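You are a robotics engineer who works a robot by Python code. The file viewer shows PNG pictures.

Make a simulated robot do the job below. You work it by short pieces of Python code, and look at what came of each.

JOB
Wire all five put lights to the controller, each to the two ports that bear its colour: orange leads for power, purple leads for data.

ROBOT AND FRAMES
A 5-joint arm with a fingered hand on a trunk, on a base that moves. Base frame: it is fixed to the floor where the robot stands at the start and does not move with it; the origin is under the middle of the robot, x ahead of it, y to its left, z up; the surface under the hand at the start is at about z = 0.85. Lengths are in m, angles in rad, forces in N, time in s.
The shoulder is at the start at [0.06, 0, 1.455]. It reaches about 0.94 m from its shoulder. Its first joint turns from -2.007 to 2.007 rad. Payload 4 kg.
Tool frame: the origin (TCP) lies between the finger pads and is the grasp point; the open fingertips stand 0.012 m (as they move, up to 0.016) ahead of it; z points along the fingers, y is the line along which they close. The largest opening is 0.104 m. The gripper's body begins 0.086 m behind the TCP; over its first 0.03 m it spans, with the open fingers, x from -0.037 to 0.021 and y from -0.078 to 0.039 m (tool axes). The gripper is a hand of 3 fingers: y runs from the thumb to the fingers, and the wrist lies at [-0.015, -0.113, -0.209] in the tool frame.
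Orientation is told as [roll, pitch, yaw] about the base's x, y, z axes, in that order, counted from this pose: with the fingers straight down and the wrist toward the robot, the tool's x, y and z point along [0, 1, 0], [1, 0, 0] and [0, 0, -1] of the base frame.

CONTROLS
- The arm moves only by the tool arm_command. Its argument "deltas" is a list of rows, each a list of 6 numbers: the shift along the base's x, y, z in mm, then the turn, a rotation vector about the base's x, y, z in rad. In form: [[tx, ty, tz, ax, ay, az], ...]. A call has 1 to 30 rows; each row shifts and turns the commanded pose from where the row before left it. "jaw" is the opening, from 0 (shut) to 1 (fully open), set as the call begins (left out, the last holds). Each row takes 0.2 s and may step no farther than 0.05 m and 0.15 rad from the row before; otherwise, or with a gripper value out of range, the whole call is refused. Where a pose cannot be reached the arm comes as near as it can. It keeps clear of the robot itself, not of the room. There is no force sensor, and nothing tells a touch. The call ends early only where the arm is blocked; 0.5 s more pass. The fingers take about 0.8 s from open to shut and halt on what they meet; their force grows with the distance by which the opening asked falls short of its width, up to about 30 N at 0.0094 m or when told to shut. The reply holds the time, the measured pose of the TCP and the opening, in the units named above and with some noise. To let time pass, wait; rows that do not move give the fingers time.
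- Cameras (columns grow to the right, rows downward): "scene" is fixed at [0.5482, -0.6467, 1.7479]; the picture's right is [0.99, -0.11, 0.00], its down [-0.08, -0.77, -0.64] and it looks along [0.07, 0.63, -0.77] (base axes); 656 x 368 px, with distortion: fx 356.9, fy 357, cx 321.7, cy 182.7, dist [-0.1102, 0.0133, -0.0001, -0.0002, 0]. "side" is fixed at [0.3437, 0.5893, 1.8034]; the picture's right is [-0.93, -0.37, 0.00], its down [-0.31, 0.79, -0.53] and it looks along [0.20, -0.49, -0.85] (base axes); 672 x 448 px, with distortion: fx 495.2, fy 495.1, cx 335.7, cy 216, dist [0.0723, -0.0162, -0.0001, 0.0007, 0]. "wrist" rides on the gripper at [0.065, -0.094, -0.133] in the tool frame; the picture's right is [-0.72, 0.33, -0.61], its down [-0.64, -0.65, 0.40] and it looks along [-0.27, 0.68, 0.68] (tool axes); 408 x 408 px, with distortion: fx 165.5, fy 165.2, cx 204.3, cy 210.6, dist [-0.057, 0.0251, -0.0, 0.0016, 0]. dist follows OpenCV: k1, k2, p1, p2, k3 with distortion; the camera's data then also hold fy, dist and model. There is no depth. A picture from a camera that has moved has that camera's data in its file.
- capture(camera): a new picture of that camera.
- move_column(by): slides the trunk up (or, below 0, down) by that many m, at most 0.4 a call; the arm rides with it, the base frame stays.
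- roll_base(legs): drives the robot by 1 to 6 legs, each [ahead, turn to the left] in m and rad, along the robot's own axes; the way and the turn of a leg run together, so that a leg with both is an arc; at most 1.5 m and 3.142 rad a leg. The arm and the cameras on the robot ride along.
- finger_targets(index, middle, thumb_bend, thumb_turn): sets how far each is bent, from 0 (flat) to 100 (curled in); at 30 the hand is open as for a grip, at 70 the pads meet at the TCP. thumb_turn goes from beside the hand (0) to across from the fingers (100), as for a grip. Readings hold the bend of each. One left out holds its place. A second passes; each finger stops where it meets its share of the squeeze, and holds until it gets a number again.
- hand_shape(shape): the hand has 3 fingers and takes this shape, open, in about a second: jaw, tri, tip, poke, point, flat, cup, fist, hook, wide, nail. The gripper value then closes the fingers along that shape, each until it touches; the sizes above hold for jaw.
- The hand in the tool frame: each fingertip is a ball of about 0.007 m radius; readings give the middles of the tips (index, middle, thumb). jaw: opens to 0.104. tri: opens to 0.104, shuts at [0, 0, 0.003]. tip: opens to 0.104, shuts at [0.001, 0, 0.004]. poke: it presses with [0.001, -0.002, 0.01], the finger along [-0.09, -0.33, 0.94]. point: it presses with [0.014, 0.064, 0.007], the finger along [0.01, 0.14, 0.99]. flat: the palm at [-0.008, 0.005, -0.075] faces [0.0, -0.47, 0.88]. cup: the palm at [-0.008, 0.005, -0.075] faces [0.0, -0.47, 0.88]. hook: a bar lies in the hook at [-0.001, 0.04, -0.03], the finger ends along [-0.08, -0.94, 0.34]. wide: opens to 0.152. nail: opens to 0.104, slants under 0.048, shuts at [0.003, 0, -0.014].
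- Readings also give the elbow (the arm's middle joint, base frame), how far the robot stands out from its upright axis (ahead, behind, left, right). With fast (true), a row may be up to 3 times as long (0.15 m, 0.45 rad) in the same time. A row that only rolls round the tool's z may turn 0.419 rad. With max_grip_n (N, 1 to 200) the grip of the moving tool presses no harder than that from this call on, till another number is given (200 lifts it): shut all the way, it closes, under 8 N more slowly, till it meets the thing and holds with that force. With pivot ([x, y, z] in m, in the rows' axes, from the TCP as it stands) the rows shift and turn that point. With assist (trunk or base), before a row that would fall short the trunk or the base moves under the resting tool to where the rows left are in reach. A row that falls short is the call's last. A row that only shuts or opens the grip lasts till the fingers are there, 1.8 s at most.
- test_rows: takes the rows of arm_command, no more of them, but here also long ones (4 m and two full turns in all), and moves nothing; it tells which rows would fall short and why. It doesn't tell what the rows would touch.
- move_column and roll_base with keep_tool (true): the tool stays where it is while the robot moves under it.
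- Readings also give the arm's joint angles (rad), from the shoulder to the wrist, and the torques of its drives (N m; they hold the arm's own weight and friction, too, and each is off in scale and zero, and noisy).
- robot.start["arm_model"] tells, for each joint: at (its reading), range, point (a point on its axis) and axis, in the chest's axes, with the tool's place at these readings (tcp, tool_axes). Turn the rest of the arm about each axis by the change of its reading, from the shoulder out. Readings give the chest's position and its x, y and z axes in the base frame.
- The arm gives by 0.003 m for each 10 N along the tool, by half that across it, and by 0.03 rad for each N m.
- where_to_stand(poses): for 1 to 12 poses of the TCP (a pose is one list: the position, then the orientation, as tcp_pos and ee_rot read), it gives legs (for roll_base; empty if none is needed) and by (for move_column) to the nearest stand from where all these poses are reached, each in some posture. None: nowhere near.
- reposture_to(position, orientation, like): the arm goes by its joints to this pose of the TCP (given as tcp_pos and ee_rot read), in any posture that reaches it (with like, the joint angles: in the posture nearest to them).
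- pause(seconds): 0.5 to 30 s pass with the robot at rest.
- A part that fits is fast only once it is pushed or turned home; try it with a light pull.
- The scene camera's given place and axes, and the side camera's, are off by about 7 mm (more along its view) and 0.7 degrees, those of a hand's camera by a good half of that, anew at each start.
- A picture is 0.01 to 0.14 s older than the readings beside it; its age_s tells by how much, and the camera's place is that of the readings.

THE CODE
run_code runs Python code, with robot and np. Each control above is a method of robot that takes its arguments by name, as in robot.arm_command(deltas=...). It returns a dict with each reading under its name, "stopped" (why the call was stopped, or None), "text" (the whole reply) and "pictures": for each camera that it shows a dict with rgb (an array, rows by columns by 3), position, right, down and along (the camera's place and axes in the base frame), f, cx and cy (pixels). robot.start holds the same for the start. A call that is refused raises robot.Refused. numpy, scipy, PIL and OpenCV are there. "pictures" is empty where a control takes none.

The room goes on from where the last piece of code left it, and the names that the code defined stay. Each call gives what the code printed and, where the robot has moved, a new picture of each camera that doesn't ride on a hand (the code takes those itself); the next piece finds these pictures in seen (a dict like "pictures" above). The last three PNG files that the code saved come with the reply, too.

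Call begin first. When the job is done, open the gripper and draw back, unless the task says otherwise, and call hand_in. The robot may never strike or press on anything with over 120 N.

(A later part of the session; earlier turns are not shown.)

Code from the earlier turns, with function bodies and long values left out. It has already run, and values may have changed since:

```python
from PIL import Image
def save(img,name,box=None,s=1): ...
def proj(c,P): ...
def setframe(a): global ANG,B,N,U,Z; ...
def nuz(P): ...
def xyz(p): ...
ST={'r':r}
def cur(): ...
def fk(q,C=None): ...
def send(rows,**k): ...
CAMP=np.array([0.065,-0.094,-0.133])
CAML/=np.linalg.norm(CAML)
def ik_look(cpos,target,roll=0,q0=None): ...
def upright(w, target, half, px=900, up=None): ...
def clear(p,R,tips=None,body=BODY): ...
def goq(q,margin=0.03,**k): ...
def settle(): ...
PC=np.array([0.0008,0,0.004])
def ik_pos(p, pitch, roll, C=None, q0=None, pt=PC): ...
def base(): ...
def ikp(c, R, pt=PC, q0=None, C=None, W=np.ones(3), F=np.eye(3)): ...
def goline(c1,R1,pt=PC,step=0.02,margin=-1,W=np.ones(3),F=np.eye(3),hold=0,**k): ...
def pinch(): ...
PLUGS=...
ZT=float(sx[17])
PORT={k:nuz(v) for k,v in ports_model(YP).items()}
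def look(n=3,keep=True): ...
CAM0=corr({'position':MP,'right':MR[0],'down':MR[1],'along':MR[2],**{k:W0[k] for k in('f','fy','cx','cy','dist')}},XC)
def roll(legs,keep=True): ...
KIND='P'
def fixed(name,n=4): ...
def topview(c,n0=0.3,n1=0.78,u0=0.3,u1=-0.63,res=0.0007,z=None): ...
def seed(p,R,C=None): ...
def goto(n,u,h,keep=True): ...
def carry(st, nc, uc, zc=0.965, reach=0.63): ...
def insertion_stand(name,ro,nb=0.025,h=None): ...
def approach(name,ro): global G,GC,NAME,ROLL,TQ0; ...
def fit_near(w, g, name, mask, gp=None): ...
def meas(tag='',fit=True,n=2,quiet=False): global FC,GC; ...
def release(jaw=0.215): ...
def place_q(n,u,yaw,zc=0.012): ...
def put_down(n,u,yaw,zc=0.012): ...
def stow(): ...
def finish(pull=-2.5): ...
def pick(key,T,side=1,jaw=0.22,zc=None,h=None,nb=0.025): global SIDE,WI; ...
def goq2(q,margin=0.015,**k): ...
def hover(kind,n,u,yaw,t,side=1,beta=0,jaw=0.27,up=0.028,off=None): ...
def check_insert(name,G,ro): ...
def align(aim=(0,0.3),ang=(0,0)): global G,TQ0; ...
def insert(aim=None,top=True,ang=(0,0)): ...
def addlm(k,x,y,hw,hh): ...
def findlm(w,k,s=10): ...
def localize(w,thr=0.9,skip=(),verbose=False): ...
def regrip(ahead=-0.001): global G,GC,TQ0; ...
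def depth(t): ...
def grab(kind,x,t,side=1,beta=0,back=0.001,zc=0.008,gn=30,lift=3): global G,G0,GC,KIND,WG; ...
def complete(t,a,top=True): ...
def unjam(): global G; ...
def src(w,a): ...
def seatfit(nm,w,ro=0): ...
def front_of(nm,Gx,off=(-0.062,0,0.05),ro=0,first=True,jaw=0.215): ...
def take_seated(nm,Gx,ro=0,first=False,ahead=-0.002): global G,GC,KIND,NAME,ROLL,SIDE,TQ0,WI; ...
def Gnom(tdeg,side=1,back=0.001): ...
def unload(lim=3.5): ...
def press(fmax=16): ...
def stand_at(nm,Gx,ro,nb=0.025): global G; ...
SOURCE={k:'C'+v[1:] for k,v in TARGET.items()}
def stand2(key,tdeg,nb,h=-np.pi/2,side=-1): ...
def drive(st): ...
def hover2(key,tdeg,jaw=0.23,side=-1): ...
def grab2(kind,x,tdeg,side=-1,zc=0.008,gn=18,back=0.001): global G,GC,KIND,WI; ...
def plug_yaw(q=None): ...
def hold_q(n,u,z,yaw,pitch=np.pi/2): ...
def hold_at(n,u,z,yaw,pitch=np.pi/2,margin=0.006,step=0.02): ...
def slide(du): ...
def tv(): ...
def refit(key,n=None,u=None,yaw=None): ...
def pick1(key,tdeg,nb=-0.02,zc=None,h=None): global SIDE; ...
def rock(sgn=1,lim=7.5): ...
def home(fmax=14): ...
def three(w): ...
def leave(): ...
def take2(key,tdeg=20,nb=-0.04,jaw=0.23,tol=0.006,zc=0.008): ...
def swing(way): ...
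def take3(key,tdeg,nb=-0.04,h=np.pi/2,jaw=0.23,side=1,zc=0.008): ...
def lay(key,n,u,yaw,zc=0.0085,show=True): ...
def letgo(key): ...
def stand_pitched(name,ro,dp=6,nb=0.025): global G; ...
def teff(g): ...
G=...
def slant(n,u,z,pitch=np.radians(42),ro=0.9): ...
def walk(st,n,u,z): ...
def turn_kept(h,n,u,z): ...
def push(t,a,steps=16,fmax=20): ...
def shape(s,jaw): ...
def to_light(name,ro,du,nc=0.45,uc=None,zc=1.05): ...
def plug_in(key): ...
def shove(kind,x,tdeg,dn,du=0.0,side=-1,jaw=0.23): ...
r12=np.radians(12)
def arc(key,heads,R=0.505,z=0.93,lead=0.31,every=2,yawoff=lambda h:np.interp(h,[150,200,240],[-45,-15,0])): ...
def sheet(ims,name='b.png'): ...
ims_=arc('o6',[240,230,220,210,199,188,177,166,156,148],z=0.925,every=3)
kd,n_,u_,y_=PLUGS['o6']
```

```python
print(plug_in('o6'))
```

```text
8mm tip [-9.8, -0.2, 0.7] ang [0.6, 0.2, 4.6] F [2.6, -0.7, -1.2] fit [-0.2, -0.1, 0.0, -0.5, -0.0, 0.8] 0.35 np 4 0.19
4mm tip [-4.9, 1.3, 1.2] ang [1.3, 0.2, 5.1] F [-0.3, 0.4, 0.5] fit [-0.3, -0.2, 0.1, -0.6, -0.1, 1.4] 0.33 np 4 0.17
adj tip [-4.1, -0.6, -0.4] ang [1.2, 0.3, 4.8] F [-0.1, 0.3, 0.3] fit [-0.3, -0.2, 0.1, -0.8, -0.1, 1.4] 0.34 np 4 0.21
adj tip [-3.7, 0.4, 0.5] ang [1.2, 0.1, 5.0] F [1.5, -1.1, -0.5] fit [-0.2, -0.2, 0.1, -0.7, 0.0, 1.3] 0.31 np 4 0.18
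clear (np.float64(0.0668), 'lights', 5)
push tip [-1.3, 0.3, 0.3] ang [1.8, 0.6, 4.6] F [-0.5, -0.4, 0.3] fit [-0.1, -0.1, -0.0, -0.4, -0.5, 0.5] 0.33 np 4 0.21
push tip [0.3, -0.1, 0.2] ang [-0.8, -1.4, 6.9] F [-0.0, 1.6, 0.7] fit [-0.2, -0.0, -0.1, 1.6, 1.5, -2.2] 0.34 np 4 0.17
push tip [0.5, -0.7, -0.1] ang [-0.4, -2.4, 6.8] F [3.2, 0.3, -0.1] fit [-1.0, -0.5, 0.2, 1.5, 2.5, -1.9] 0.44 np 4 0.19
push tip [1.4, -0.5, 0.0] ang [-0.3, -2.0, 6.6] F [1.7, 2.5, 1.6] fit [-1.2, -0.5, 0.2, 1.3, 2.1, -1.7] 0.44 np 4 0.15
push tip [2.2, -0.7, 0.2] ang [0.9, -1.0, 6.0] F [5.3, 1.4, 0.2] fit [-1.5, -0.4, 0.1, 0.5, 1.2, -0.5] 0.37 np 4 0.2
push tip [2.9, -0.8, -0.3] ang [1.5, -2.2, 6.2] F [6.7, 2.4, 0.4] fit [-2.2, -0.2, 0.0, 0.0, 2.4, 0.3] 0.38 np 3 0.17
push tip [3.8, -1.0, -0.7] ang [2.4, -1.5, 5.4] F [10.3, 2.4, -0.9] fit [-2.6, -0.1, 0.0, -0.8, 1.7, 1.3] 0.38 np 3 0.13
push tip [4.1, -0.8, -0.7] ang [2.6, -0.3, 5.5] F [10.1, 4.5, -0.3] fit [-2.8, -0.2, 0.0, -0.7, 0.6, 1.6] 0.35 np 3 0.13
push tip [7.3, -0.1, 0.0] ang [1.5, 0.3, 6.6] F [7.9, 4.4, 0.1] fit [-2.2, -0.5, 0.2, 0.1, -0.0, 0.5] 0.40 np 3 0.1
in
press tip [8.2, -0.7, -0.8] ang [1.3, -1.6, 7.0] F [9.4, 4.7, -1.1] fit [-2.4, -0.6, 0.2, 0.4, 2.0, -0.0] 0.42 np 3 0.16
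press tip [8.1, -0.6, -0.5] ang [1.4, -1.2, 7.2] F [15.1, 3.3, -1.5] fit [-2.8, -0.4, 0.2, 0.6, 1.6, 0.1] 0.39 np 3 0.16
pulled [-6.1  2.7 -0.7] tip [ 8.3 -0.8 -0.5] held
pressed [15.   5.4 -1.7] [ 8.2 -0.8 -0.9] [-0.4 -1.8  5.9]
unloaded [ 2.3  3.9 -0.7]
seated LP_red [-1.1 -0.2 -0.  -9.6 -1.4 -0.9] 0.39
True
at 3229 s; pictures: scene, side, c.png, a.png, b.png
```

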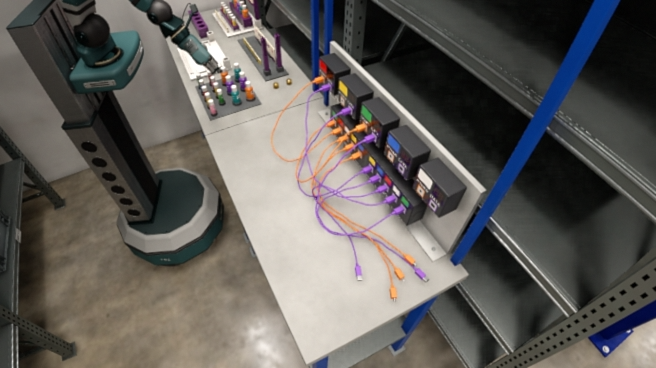

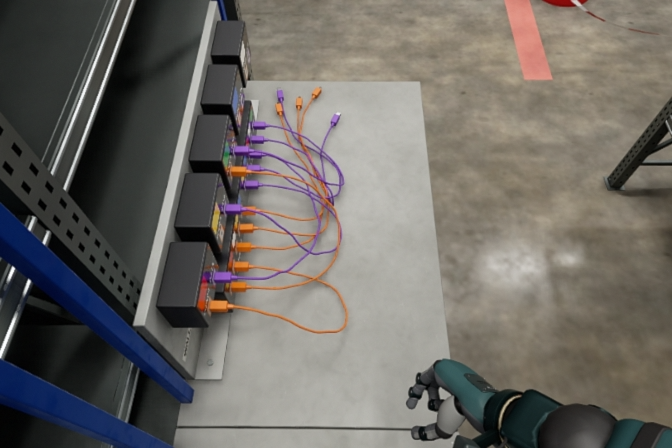

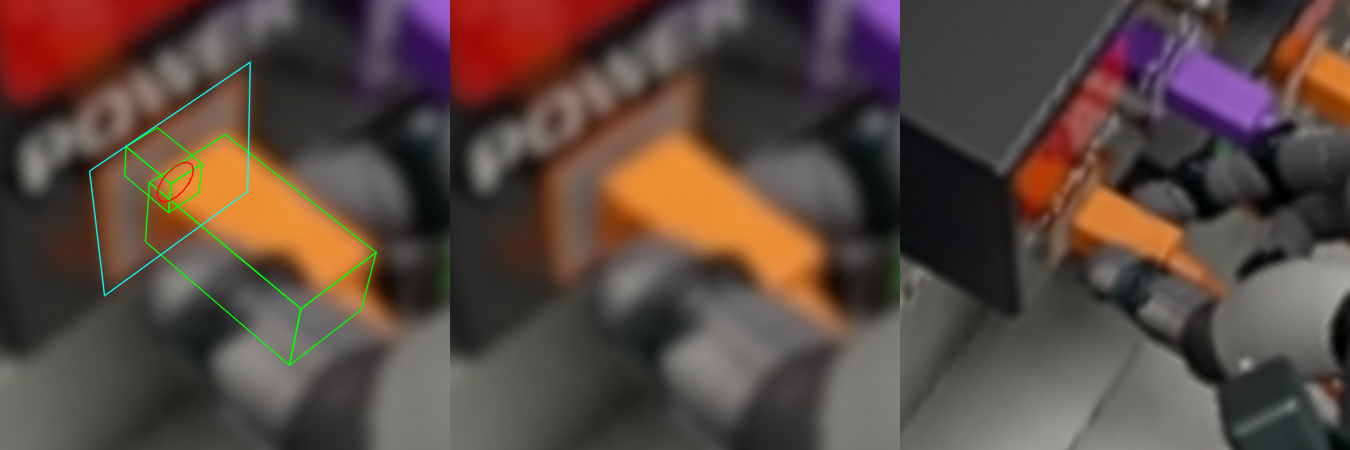

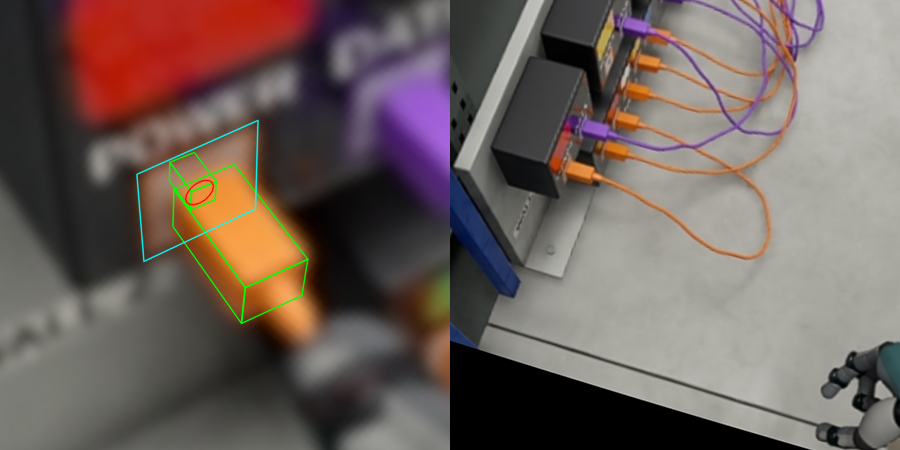

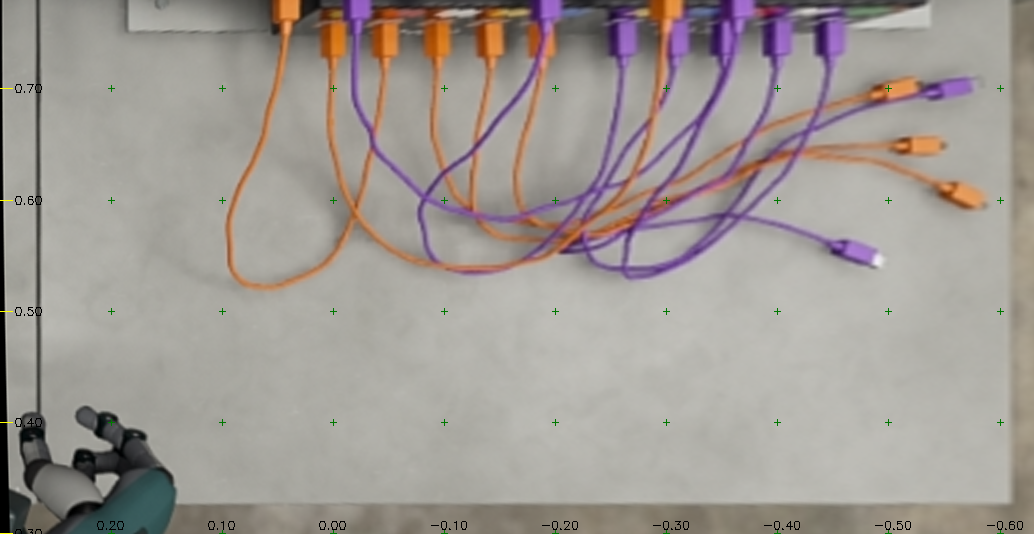

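```python
shape('jaw',0.24)
drive((-0.02,-0.15,-np.pi/2))
ims_=[]; WV=[]
for cpos,tg in [([0.47,-0.27,1.03],[0.58,-0.29,0.87]),([0.50,-0.40,1.01],[0.62,-0.40,0.86])]:
    best=None
    for ro_ in np.arange(-2.8,2.9,0.4):
        q=ik_look(xyz(cpos),xyz(tg),ro_); p,R=fk(q); cp=p+R@CAMP; dv=xyz(tg)-cp; dv/=np.linalg.norm(dv)
        err=np.linalg.norm(cp-xyz(cpos))+0.1*np.arccos(np.clip(dv@(R@CAML),-1,1)); tn=nuz(p)
        if tn[2]>0.93 and (tn[0]<0.47 or tn[2]>1.07) and clear(p,R)[0]>0.04 and (best is None or err<best[0]): best=(err,q,tn)
    print(best)
    assert goq2(best[1],margin=0.03) is not None
    w=look(4,False); WV.append(w); ims_.append(upright(w,xyz(tg),0.15,800,up=N))
save(np.hstack(ims_),'a.png'); stow()
```

```text
base [-0.018 -0.154 -1.571]
None
Traceback (most recent call last):
  File "code156", line 12, in <module>
    assert goq2(best[1],margin=0.03) is not None
                ~~~~^^^
TypeError: 'NoneType' object is not subscriptable
at 3242 s; pictures: scene, side
```

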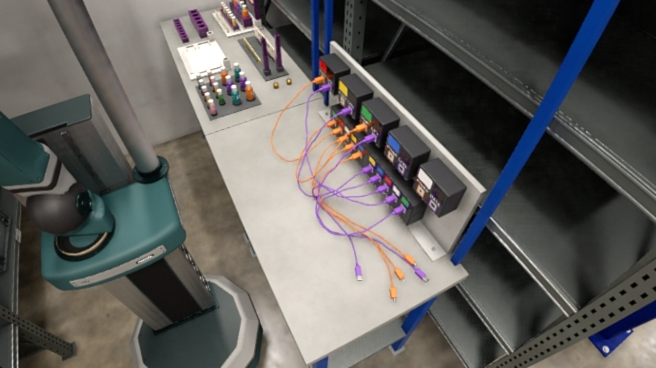

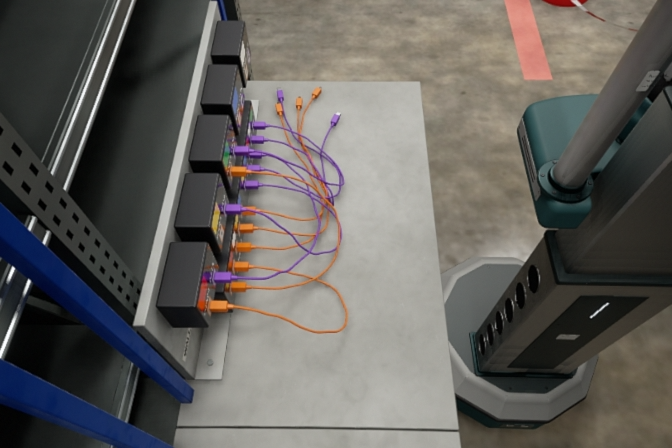

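```python
def cam_at(q):
    p,R=fk(q); c=dict(CAM0); c['position']=p+R@CAM0['position']
    for k in ('right','down','along'): c[k]=R@CAM0[k]
    return c
def view_pose(tg,tips,pitches=(50,70,90)):
    best=None
    for tp in tips:
        for pit in pitches:
            for ro in np.arange(-2.8,2.9,0.35):
                q,e=ik_pos(xyz(tp),np.radians(pit),ro)
                if e>0.002: continue
                c=cam_at(q); d=xyz(tg)-c['position']
                if d@c['along']<0.3*np.linalg.norm(d): continue
                uv=proj(c,xyz(tg))[0]; cn=nuz(c['position'])
                if 70<uv[0]<190 and 80<uv[1]<300 and clear(*fk(q))[0]>0.04 and cn[2]>1.03:
                    s=np.linalg.norm(d)
                    if best is None or s<best[0]: best=(s,q,uv,cn)
    return best
ims_=[]; WV=[]
for tg in ([0.575,-0.26,0.87],[0.62,-0.38,0.86]):
    best=view_pose(tg,[[0.45,tg[1]+d,0.93] for d in (-0.12,-0.04,0.06)]); print(best)
    q=best[1]; p,R=fk(q); qh,e,er=ikp(p+R@PC+[0,0,0.1],R,q0=q)
    assert goq2(qh,margin=0.03) is not None; goq(q,margin=0.03)
    w=look(4,False); WV.append(w); ims_.append(upright(w,xyz(tg),0.13,800,up=N)); goq(qh,margin=0.03)
save(np.hstack(ims_),'a.png'); stow()
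```

```text
(np.float64(0.2388756906055846), array([-1.3036,  0.7116,  1.8372,  0.5927,  1.05  ]), array([107.6943, 172.3377]), array([ 0.5178, -0.2868,  1.1004]))
(np.float64(0.26268440003859267), array([-1.0857,  0.8106,  1.6315,  0.6994,  0.7   ]), array([100.8919, 131.1635]), array([ 0.5156, -0.398 ,  1.1004]))
at 3260 s; pictures: scene, side, a.png
```

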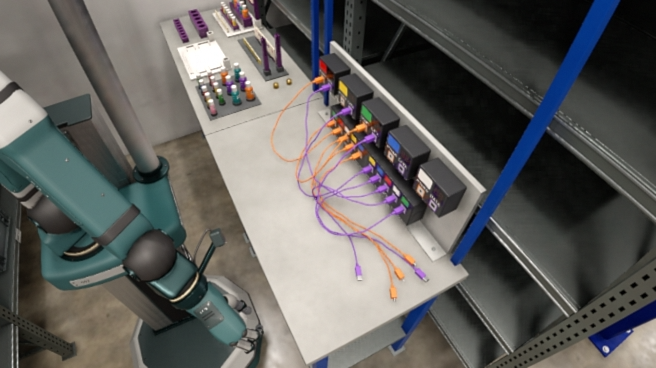

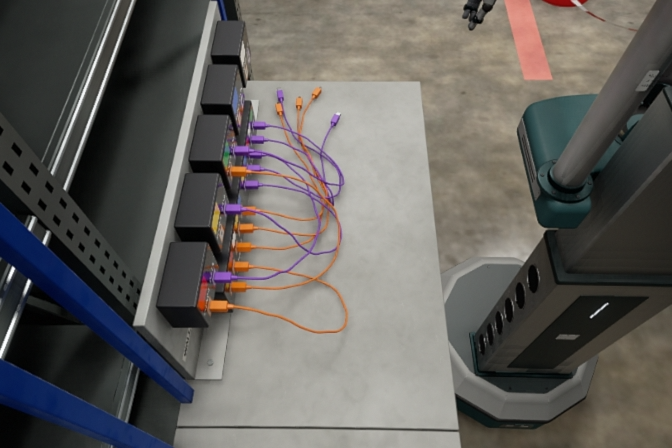

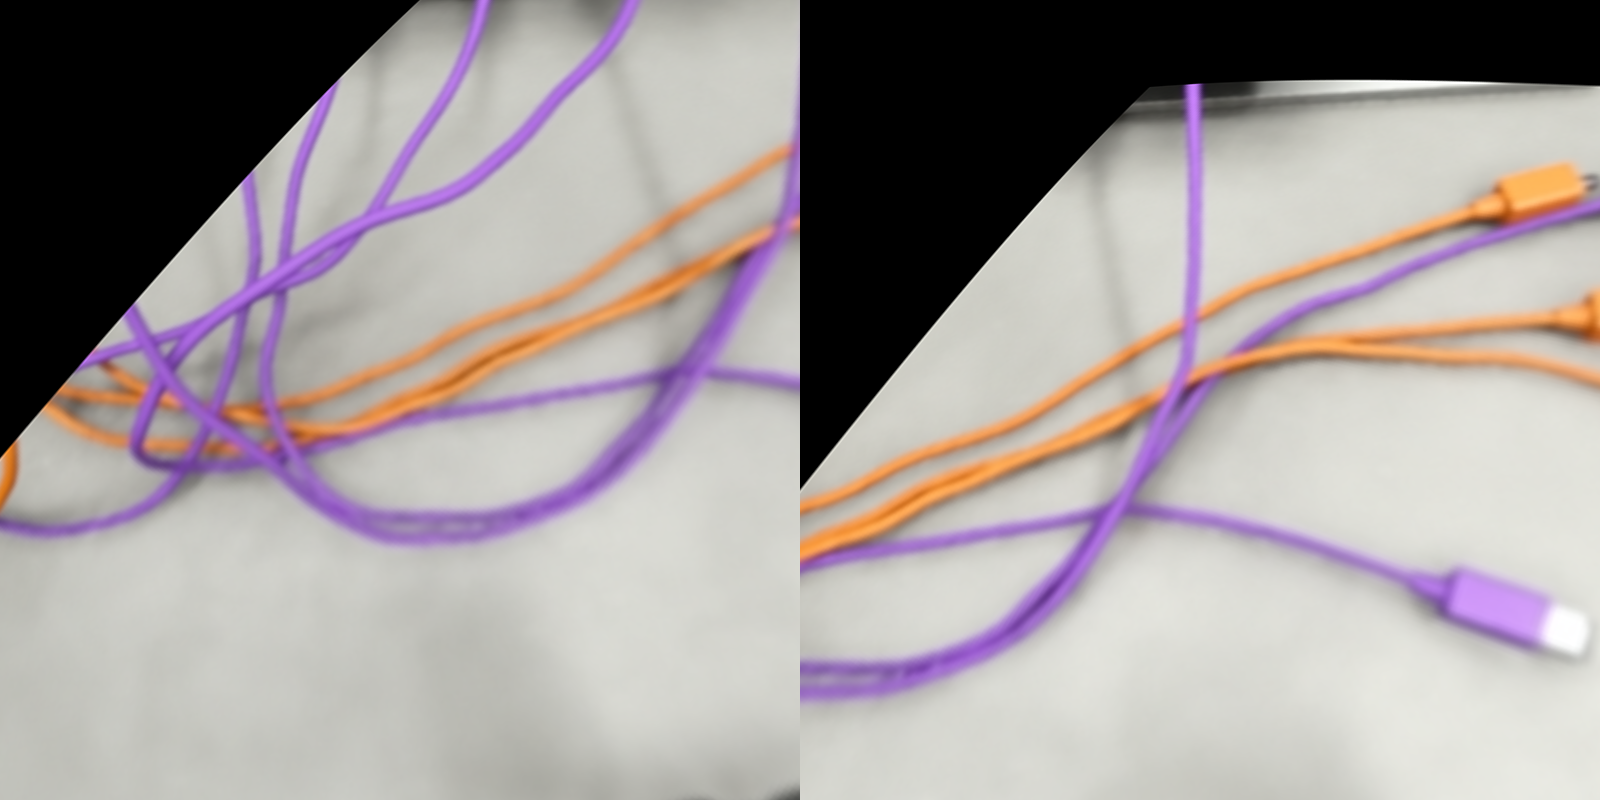

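```python
take2('p5',7,-0.04,jaw=0.24,zc=0.0083); print(ST['r']['fingertips'])
ims_=[]
hold_at(0.49,-0.53,0.89,-125); ims_.append(tv())
hold_at(0.41,-0.56,0.895,-135); ims_.append(tv())
hold_at(0.33,-0.55,0.91,-148); ims_.append(tv())
hold_at(0.27,-0.51,0.925,-160); ims_.append(tv()); sheet(ims_)
```

```text
p5 [   0.5536   -0.4664 -110.6766] 0.38
stand [-0.04  -0.072 -1.571] {'psi': np.float64(-29.9), 'd': np.float64(0.567), 'reach': np.float64(0.583)} (np.float64(-0.0009), 'table', 8)
base [-0.04  -0.073 -1.573]
hover fit [ 0.5533 -0.4662] -112.1 0.52
down [-0.1  2.1 -0.6] dtq [ 0.1  0.2 -0.4  0.2 -0. ] rot err [ 0.6 -0.3  0.4]
closed pinch [ 0.5541 -0.4633  0.8586] w 0.0083 tips [0.0063, 0.0111, 0.0042] [0.0003, -0.013, 0.003] tq [ -0.64 -21.53  -5.02  -0.4    0.13]
lifted pinch [ 0.5539 -0.4646  0.8885] w 0.0083 tips [0.0063, 0.0111, 0.0042] [0.0003, -0.013, 0.003] tq [ -0.55 -22.46  -5.81  -0.71   0.15]
[[0.0063, 0.0111, 0.0042], [-0.0112, 0.0126, 0.0039], [0.0003, -0.013, 0.003]]
Traceback (most recent call last):
  File "code158", line 4, in <module>
    hold_at(0.49,-0.53,0.89,-125); ims_.append(tv())
    ~~~~~~~^^^^^^^^^^^^^^^^^^^^^^
  File "code113", line 11, in hold_at
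    q=hold_q(n,u,z,yaw,pitch); assert abs(q[4]-curq()[4])<2.4
  File "code113", line 8, in hold_q
    assert e<0.003, e
           ^^^^^^^
AssertionError: 0.005135082922996102
at 3280 s; pictures: scene, side, a.png
```

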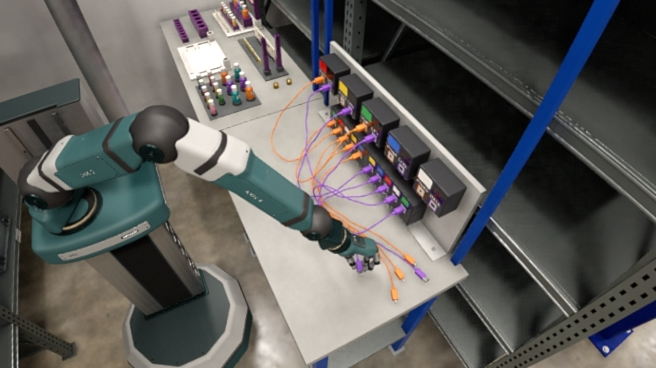

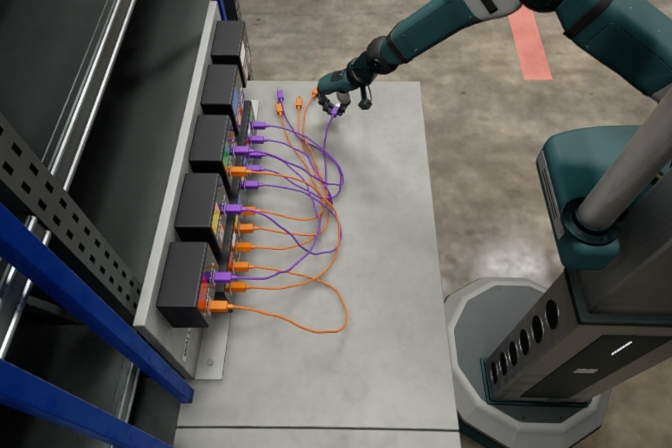

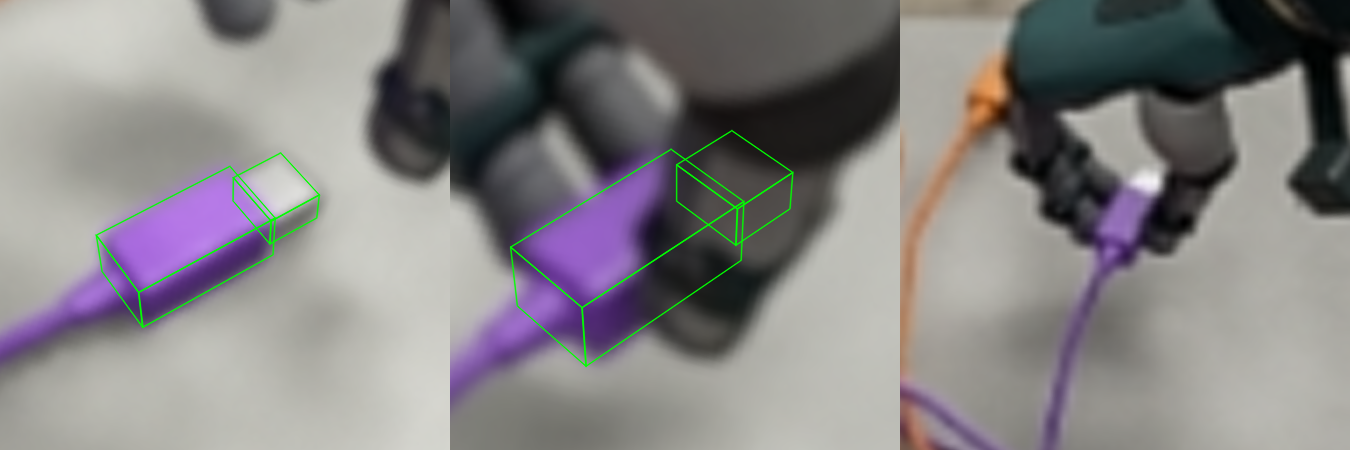

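```python
ims_=[]
hold_at(0.46,-0.45,0.89,-125); ims_.append(tv())
hold_at(0.38,-0.42,0.895,-140); ims_.append(tv())
hold_at(0.31,-0.37,0.91,-155); ims_.append(tv())
hold_at(0.26,-0.32,0.925,-170); ims_.append(tv()); sheet(ims_)
```

```text
hold [ 0.46  -0.45   0.892] yaw -125 q [-0.98  1.14  1.08  0.92 -0.05] 
hold [ 0.38  -0.418  0.895] yaw -140 q [-0.93  0.91  1.55  0.68  0.16] 
hold [ 0.312 -0.372  0.909] yaw -155 q [-0.91  0.71  1.93  0.5   0.4 ] 
hold [ 0.258 -0.32   0.927] yaw -170 q [-0.91  0.54  2.22  0.39  0.66]
at 3286 s; pictures: scene, side, b.png
```

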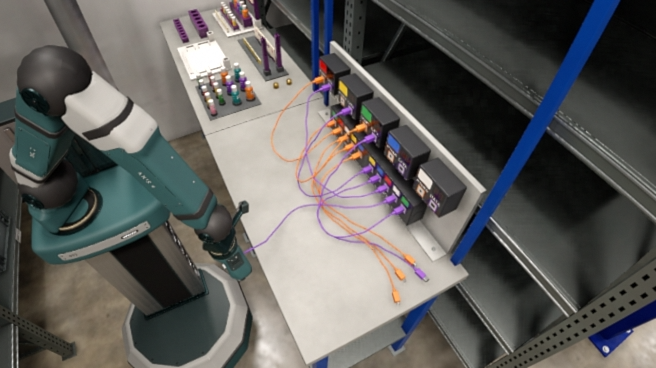

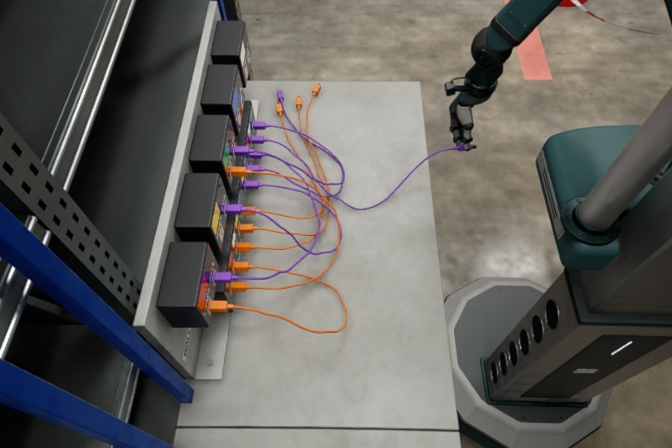

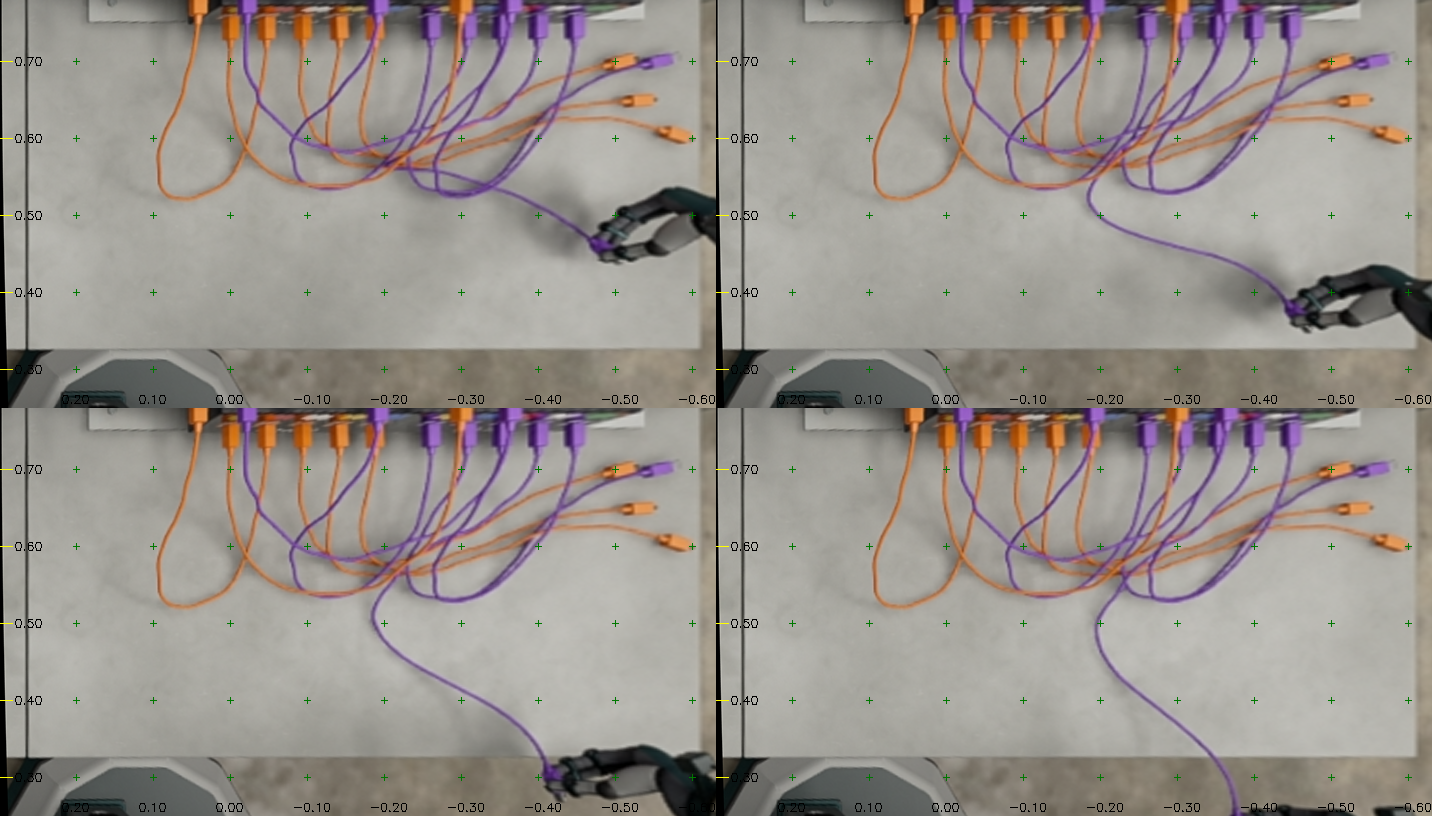

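```python
ims_=arc('p5',[178,167,156,146,138],R=0.50,z=0.925,every=2,yawoff=lambda h:np.interp(h,[135,150,180],[-42,-35,-10]))
hold_at(0.41,0.0,0.92,-280); ims_.append(tv()); sheet(ims_,'c.png')
lay('p5',0.44,0.0,76); letgo('p5'); refit('p5')
```

```text
hold [ 0.207 -0.323  0.923] yaw 166 q [-0.79  0.47  2.4   0.26  0.96] 
base [-0.04   0.083 -1.577] pinch [ 0.206 -0.227  0.923] 
hold [ 0.217 -0.227  0.925] yaw 146 q [-0.69  0.52  2.28  0.34  1.2 ] 
base [-0.037  0.174 -1.577] pinch [ 0.218 -0.136  0.924] 
hold [ 0.249 -0.137  0.924] yaw 126 q [-0.76  0.52  2.26  0.36  1.62] 
base [-0.038  0.25  -1.576] pinch [ 0.249 -0.061  0.924] 
hold [ 0.292 -0.06   0.926] yaw 109 q [-0.86  0.56  2.19  0.4   2.02] 
base [-0.038  0.308 -1.576] pinch [ 0.292 -0.004  0.926] 
hold [ 0.332 -0.006  0.924] yaw 97 q [-0.94  0.61  2.09  0.45  2.31] 
hold [0.408 0.001 0.919] yaw 81 q [-1.07  0.71  1.87  0.55  2.73] 
lay stand [-0.037  0.26  -1.576] {'psi': np.float64(-21.9), 'd': np.float64(0.631), 'reach': np.float64(0.645)}
hold [0.443 0.    0.921] yaw 76 q [-1.2   0.73  1.83  0.58  2.93] 
place: yaw 76 pitch 0 roll -0 8.53468088503622e-08 (np.float64(0.0027), 'table', 8)
q [-1.19  1.27  0.99  1.54  2.96]
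hold [ 0.439 -0.001  1.022] yaw 76 q [-1.19  0.52  1.83  0.79  2.93] 
p5 [ 0.4313  0.005  65.8513] 0.79
at 3322 s; pictures: scene, side, c.png, b.png, a.png
```

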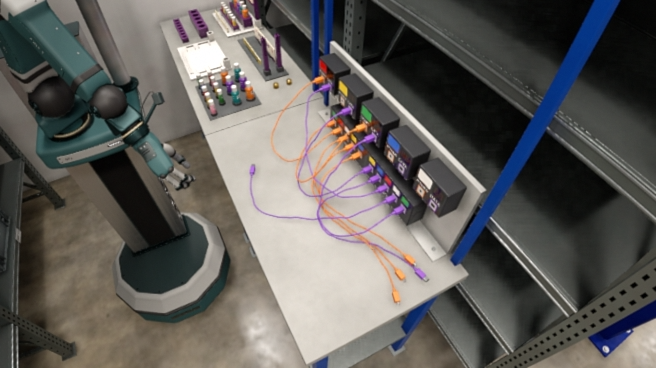

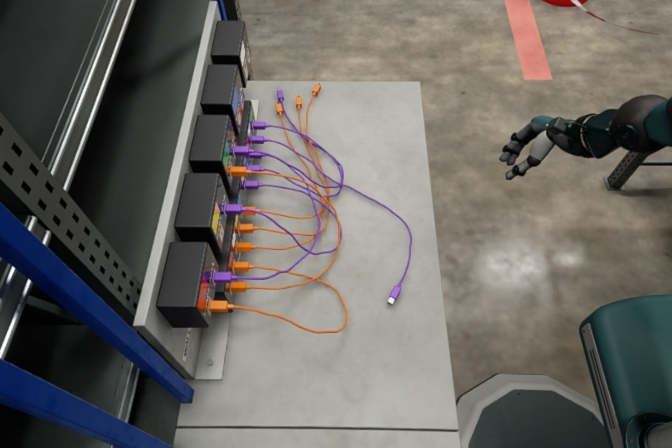

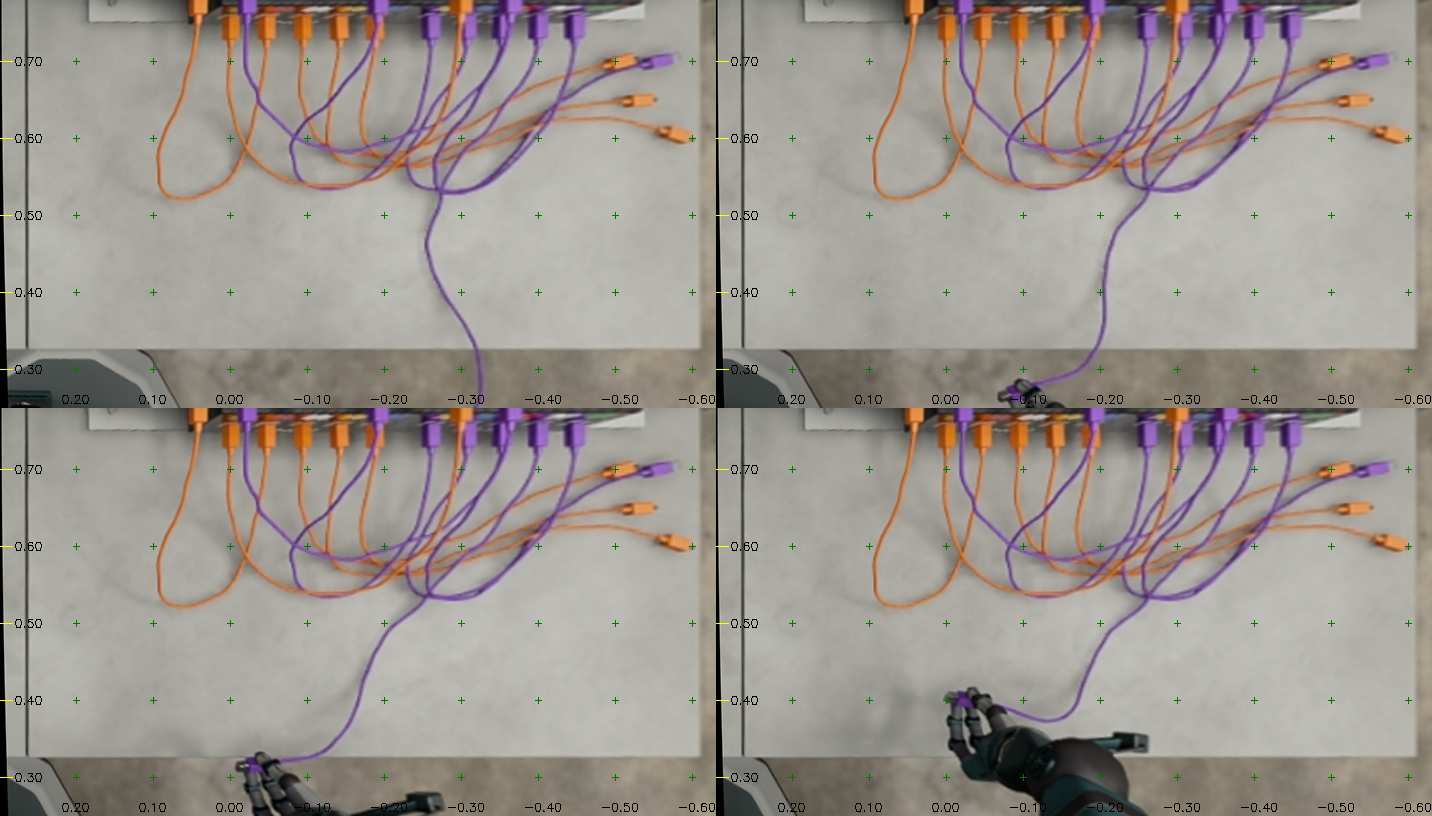

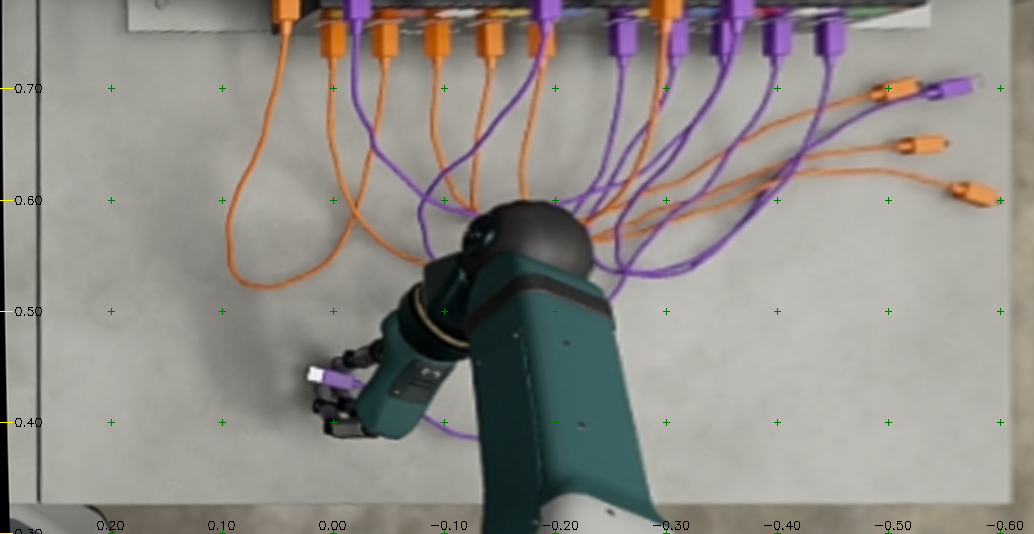

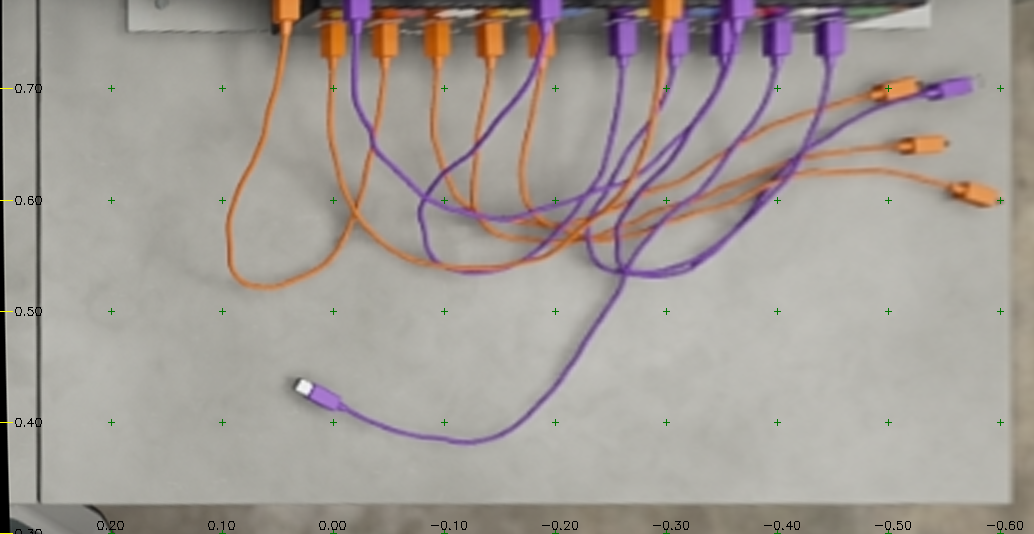

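```python
refit('p5',0.424,0.008,63)
drive((0.0,-0.25,-np.pi/2))
ims_=[]
tg=[0.63,-0.405,0.855]
for tips in ([[0.53,-0.52,0.885],[0.52,-0.47,0.885]],[[0.58,-0.55,0.89],[0.62,-0.54,0.90]]):
    best=view_pose(tg,tips,pitches=(45,60,75,90)) if False else None
    for tp in tips:
        for pit in (45,60,75,90):
            for ro in np.arange(-1.5,1.6,0.25):
                q,e=ik_pos(xyz(tp),np.radians(pit),ro)
                if e>0.002: continue
                c=cam_at(q); d=xyz(tg)-c['position']
                if d@c['along']<0.3*np.linalg.norm(d): continue
                uv=proj(c,xyz(tg))[0]; cn=nuz(c['position'])
                if 50<uv[0]<190 and 60<uv[1]<320 and clear(*fk(q))[0]>0.02 and cn[2]>0.98:
                    s=np.linalg.norm(d)
                    if best is None or s<best[0]: best=(s,q,uv,cn)
    print(best); q=best[1]; p,R=fk(q); qh,e,er=ikp(p+R@PC+[0,0,0.08],R,q0=q)
    assert goq2(qh,margin=0.02) is not None; goq(q,margin=0.015)
    w=look(6,False); ims_.append(upright(w,xyz(tg),0.06,700,up=N)); goq(qh,margin=0.015)
save(np.hstack(ims_),'a.png'); stow()
```

```text
p5 [ 0.4234  0.0112 62.9877] 0.36
base [-0.001 -0.25  -1.572]
(np.float64(0.23266516652261823), array([-1.1516,  0.8497,  1.8017, -0.0335,  0.25  ]), array([ 89.4897, 164.8693]), array([ 0.4958, -0.4326,  1.0431]))
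(np.float64(0.19094271866638254), array([-1.2223,  0.9488,  1.6166, -0.2093, -0.5   ]), array([ 96.819 , 140.1922]), array([ 0.5086, -0.433 ,  0.9997]))
at 3345 s; pictures: scene, side, a.png
```

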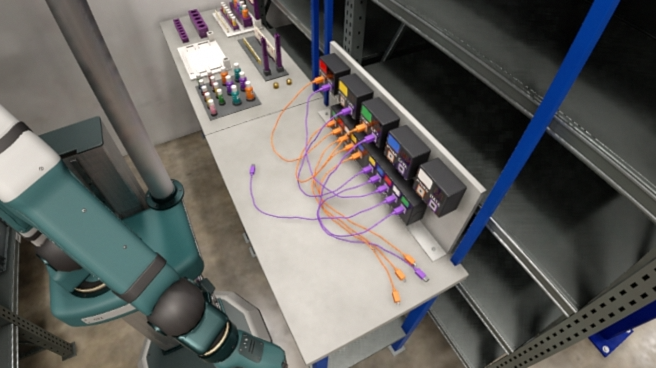

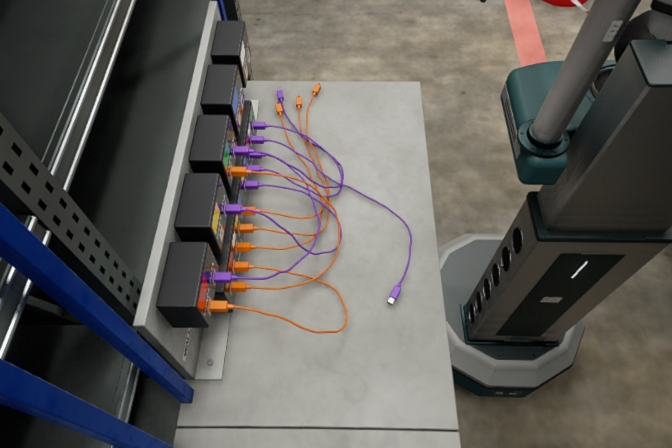

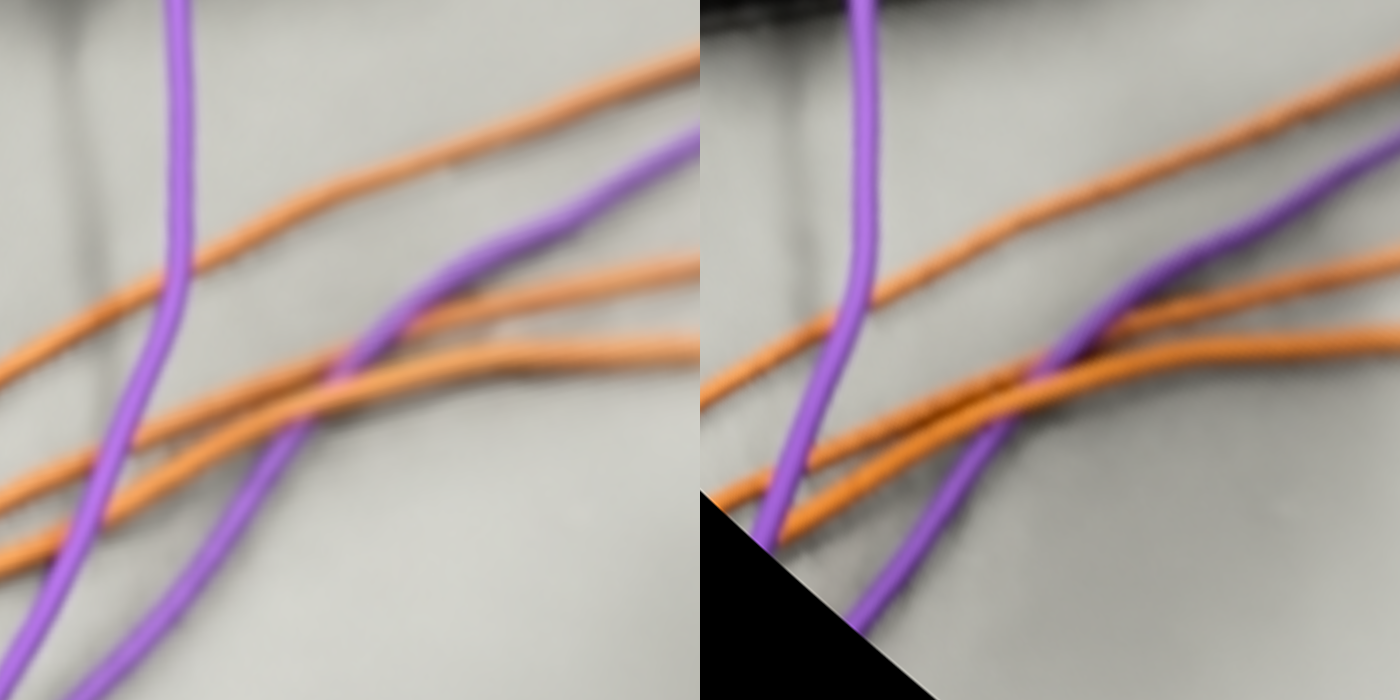

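```python
def carry_flat(n,u,yaw,z):
    # the held plug, kept about level, goes to n,u at height z
    q,Rq=place_q(n,u,np.radians(yaw),z-ZT); goline(xyz([n,u,z]),Rq,G[0],margin=0.003)
def set_down(key,n,u,yaw,zc=0.0085,jaw=0.25):
    q,Rq=place_q(n,u,np.radians(yaw),zc); c=xyz([n,u,ZT+zc])
    goline(c+[0,0,0.025],Rq,G[0],margin=0.003); goline(c+[0,0,0.006],Rq,G[0],step=0.008); goline(c,Rq,G[0],step=0.003); settle()
    send([[0]*6]*4,jaw=jaw); goline(pinch()+[0,0,0.04],cur()[1],step=0.01); goline(pinch()+xyz([-0.03,0,0.06]),cur()[1])
    PLUGS[key]=(KIND,n,u,yaw); stow(); save(topview(fixed('side'),res=0.0009),'b.png')
refit('o3',0.605,-0.576,-112)
take2('o3',7,0.0,jaw=0.24,zc=0.0084); print(ST['r']['fingertips'])
```

```text
o3 [   0.6053   -0.5741 -108.9177] 0.42
o3 [   0.6052   -0.5744 -108.7192] 0.43
stand [ 0.    -0.201 -1.571] {'psi': np.float64(-27.9), 'd': np.float64(0.568), 'reach': np.float64(0.584)} (np.float64(-0.0006), 'table', 8)
base [-0.002 -0.2   -1.572]
hover fit [ 0.6037 -0.5723] -109.8 0.55
down [-0.3 -0.4  0.3] dtq [-0.5  0.4  0.   0.  -0.2] rot err [ 0.7 -0.4  0.1]
closed pinch [ 0.6036 -0.5717  0.8595] w 0.0096 tips [0.0064, 0.009, 0.0045] [-0.0001, -0.0127, 0.0041] tq [ -0.44 -23.35  -4.96  -0.76   0.16]
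lifted pinch [ 0.6042 -0.5717  0.889 ] w 0.0096 tips [0.0063, 0.0104, 0.0035] [-0.0001, -0.0127, 0.0041] tq [  0.04 -22.41  -5.33  -0.78   0.12]
[[0.0063, 0.0104, 0.0035], [-0.0112, 0.0125, 0.0034], [-0.0001, -0.0127, 0.0041]]
at 3360 s; pictures: scene, side, a.png
```

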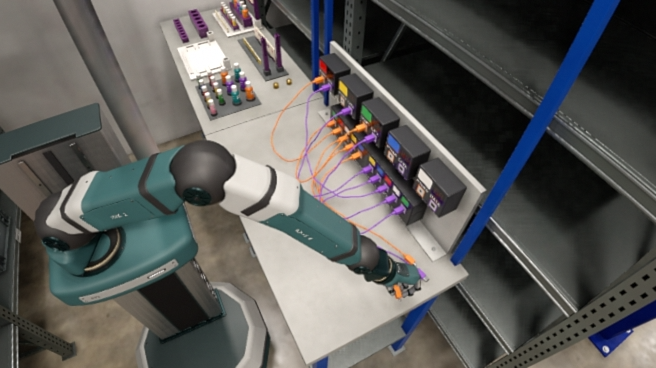

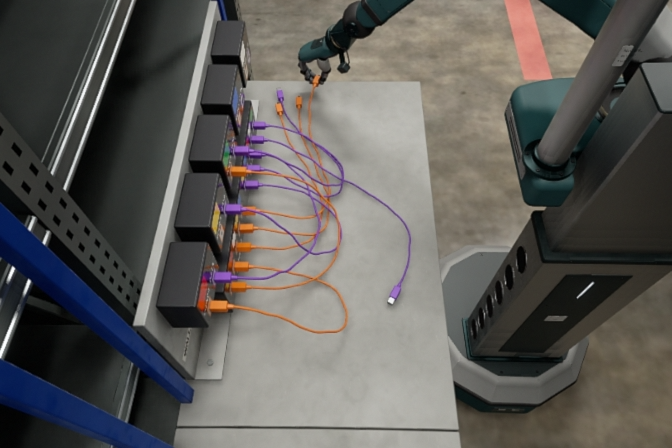

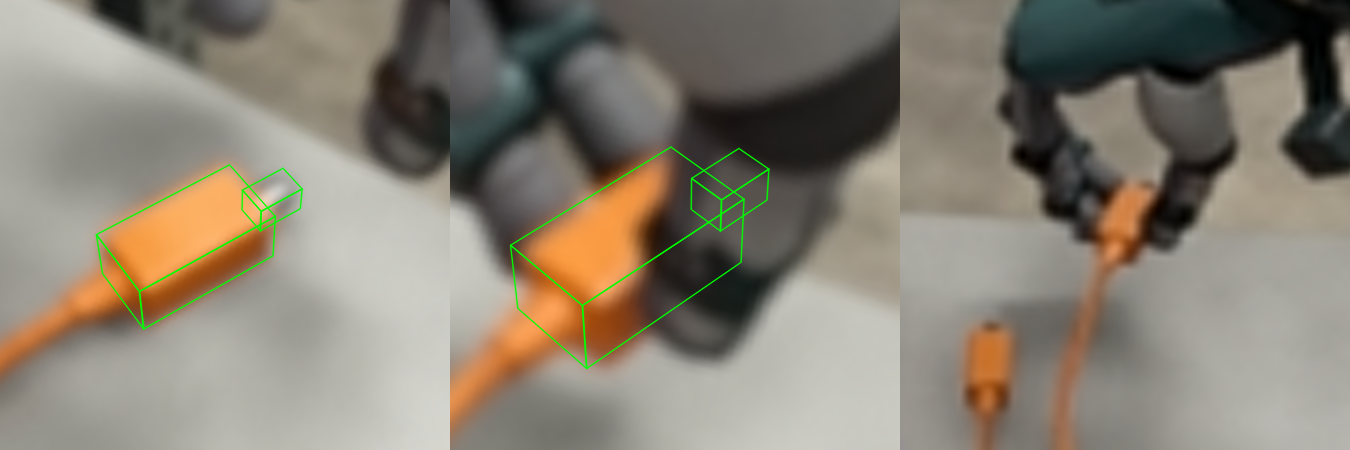

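```python
carry_flat(0.53,-0.565,-116,0.895); carry_flat(0.45,-0.545,-124,0.89); set_down('o3',0.45,-0.545,-124)
refit('o3'); refit('X'); refit('o2'); refit('o1')
st,info=stand2('X',7,0.02)
```

```text
place: yaw -116 pitch -2 roll 0 4.9495999060173755e-06 (np.float64(0.0389), 'table', 10)
place: yaw -124 pitch -6 roll -0 1.3916160122780847e-05 (np.float64(0.0339), 'table', 10)
place: yaw -124 pitch -6 roll -0 1.391511246905076e-05 (np.float64(0.0034), 'table', 8)
o3 [   0.4486   -0.5467 -129.1286] 0.43
X [  0.7002  -0.5524 -72.0761] 0.76
o2 [  0.6495  -0.5273 -86.9229] 0.4
o1 [  0.6992  -0.5018 -75.1493] 0.57
stand [ 0.02  -0.603 -1.571] {'psi': np.float64(8.7), 'd': np.float64(0.575), 'reach': np.float64(0.591)} (np.float64(-0.0001), 'table', 8)
at 3373 s; pictures: scene, side, b.png
```

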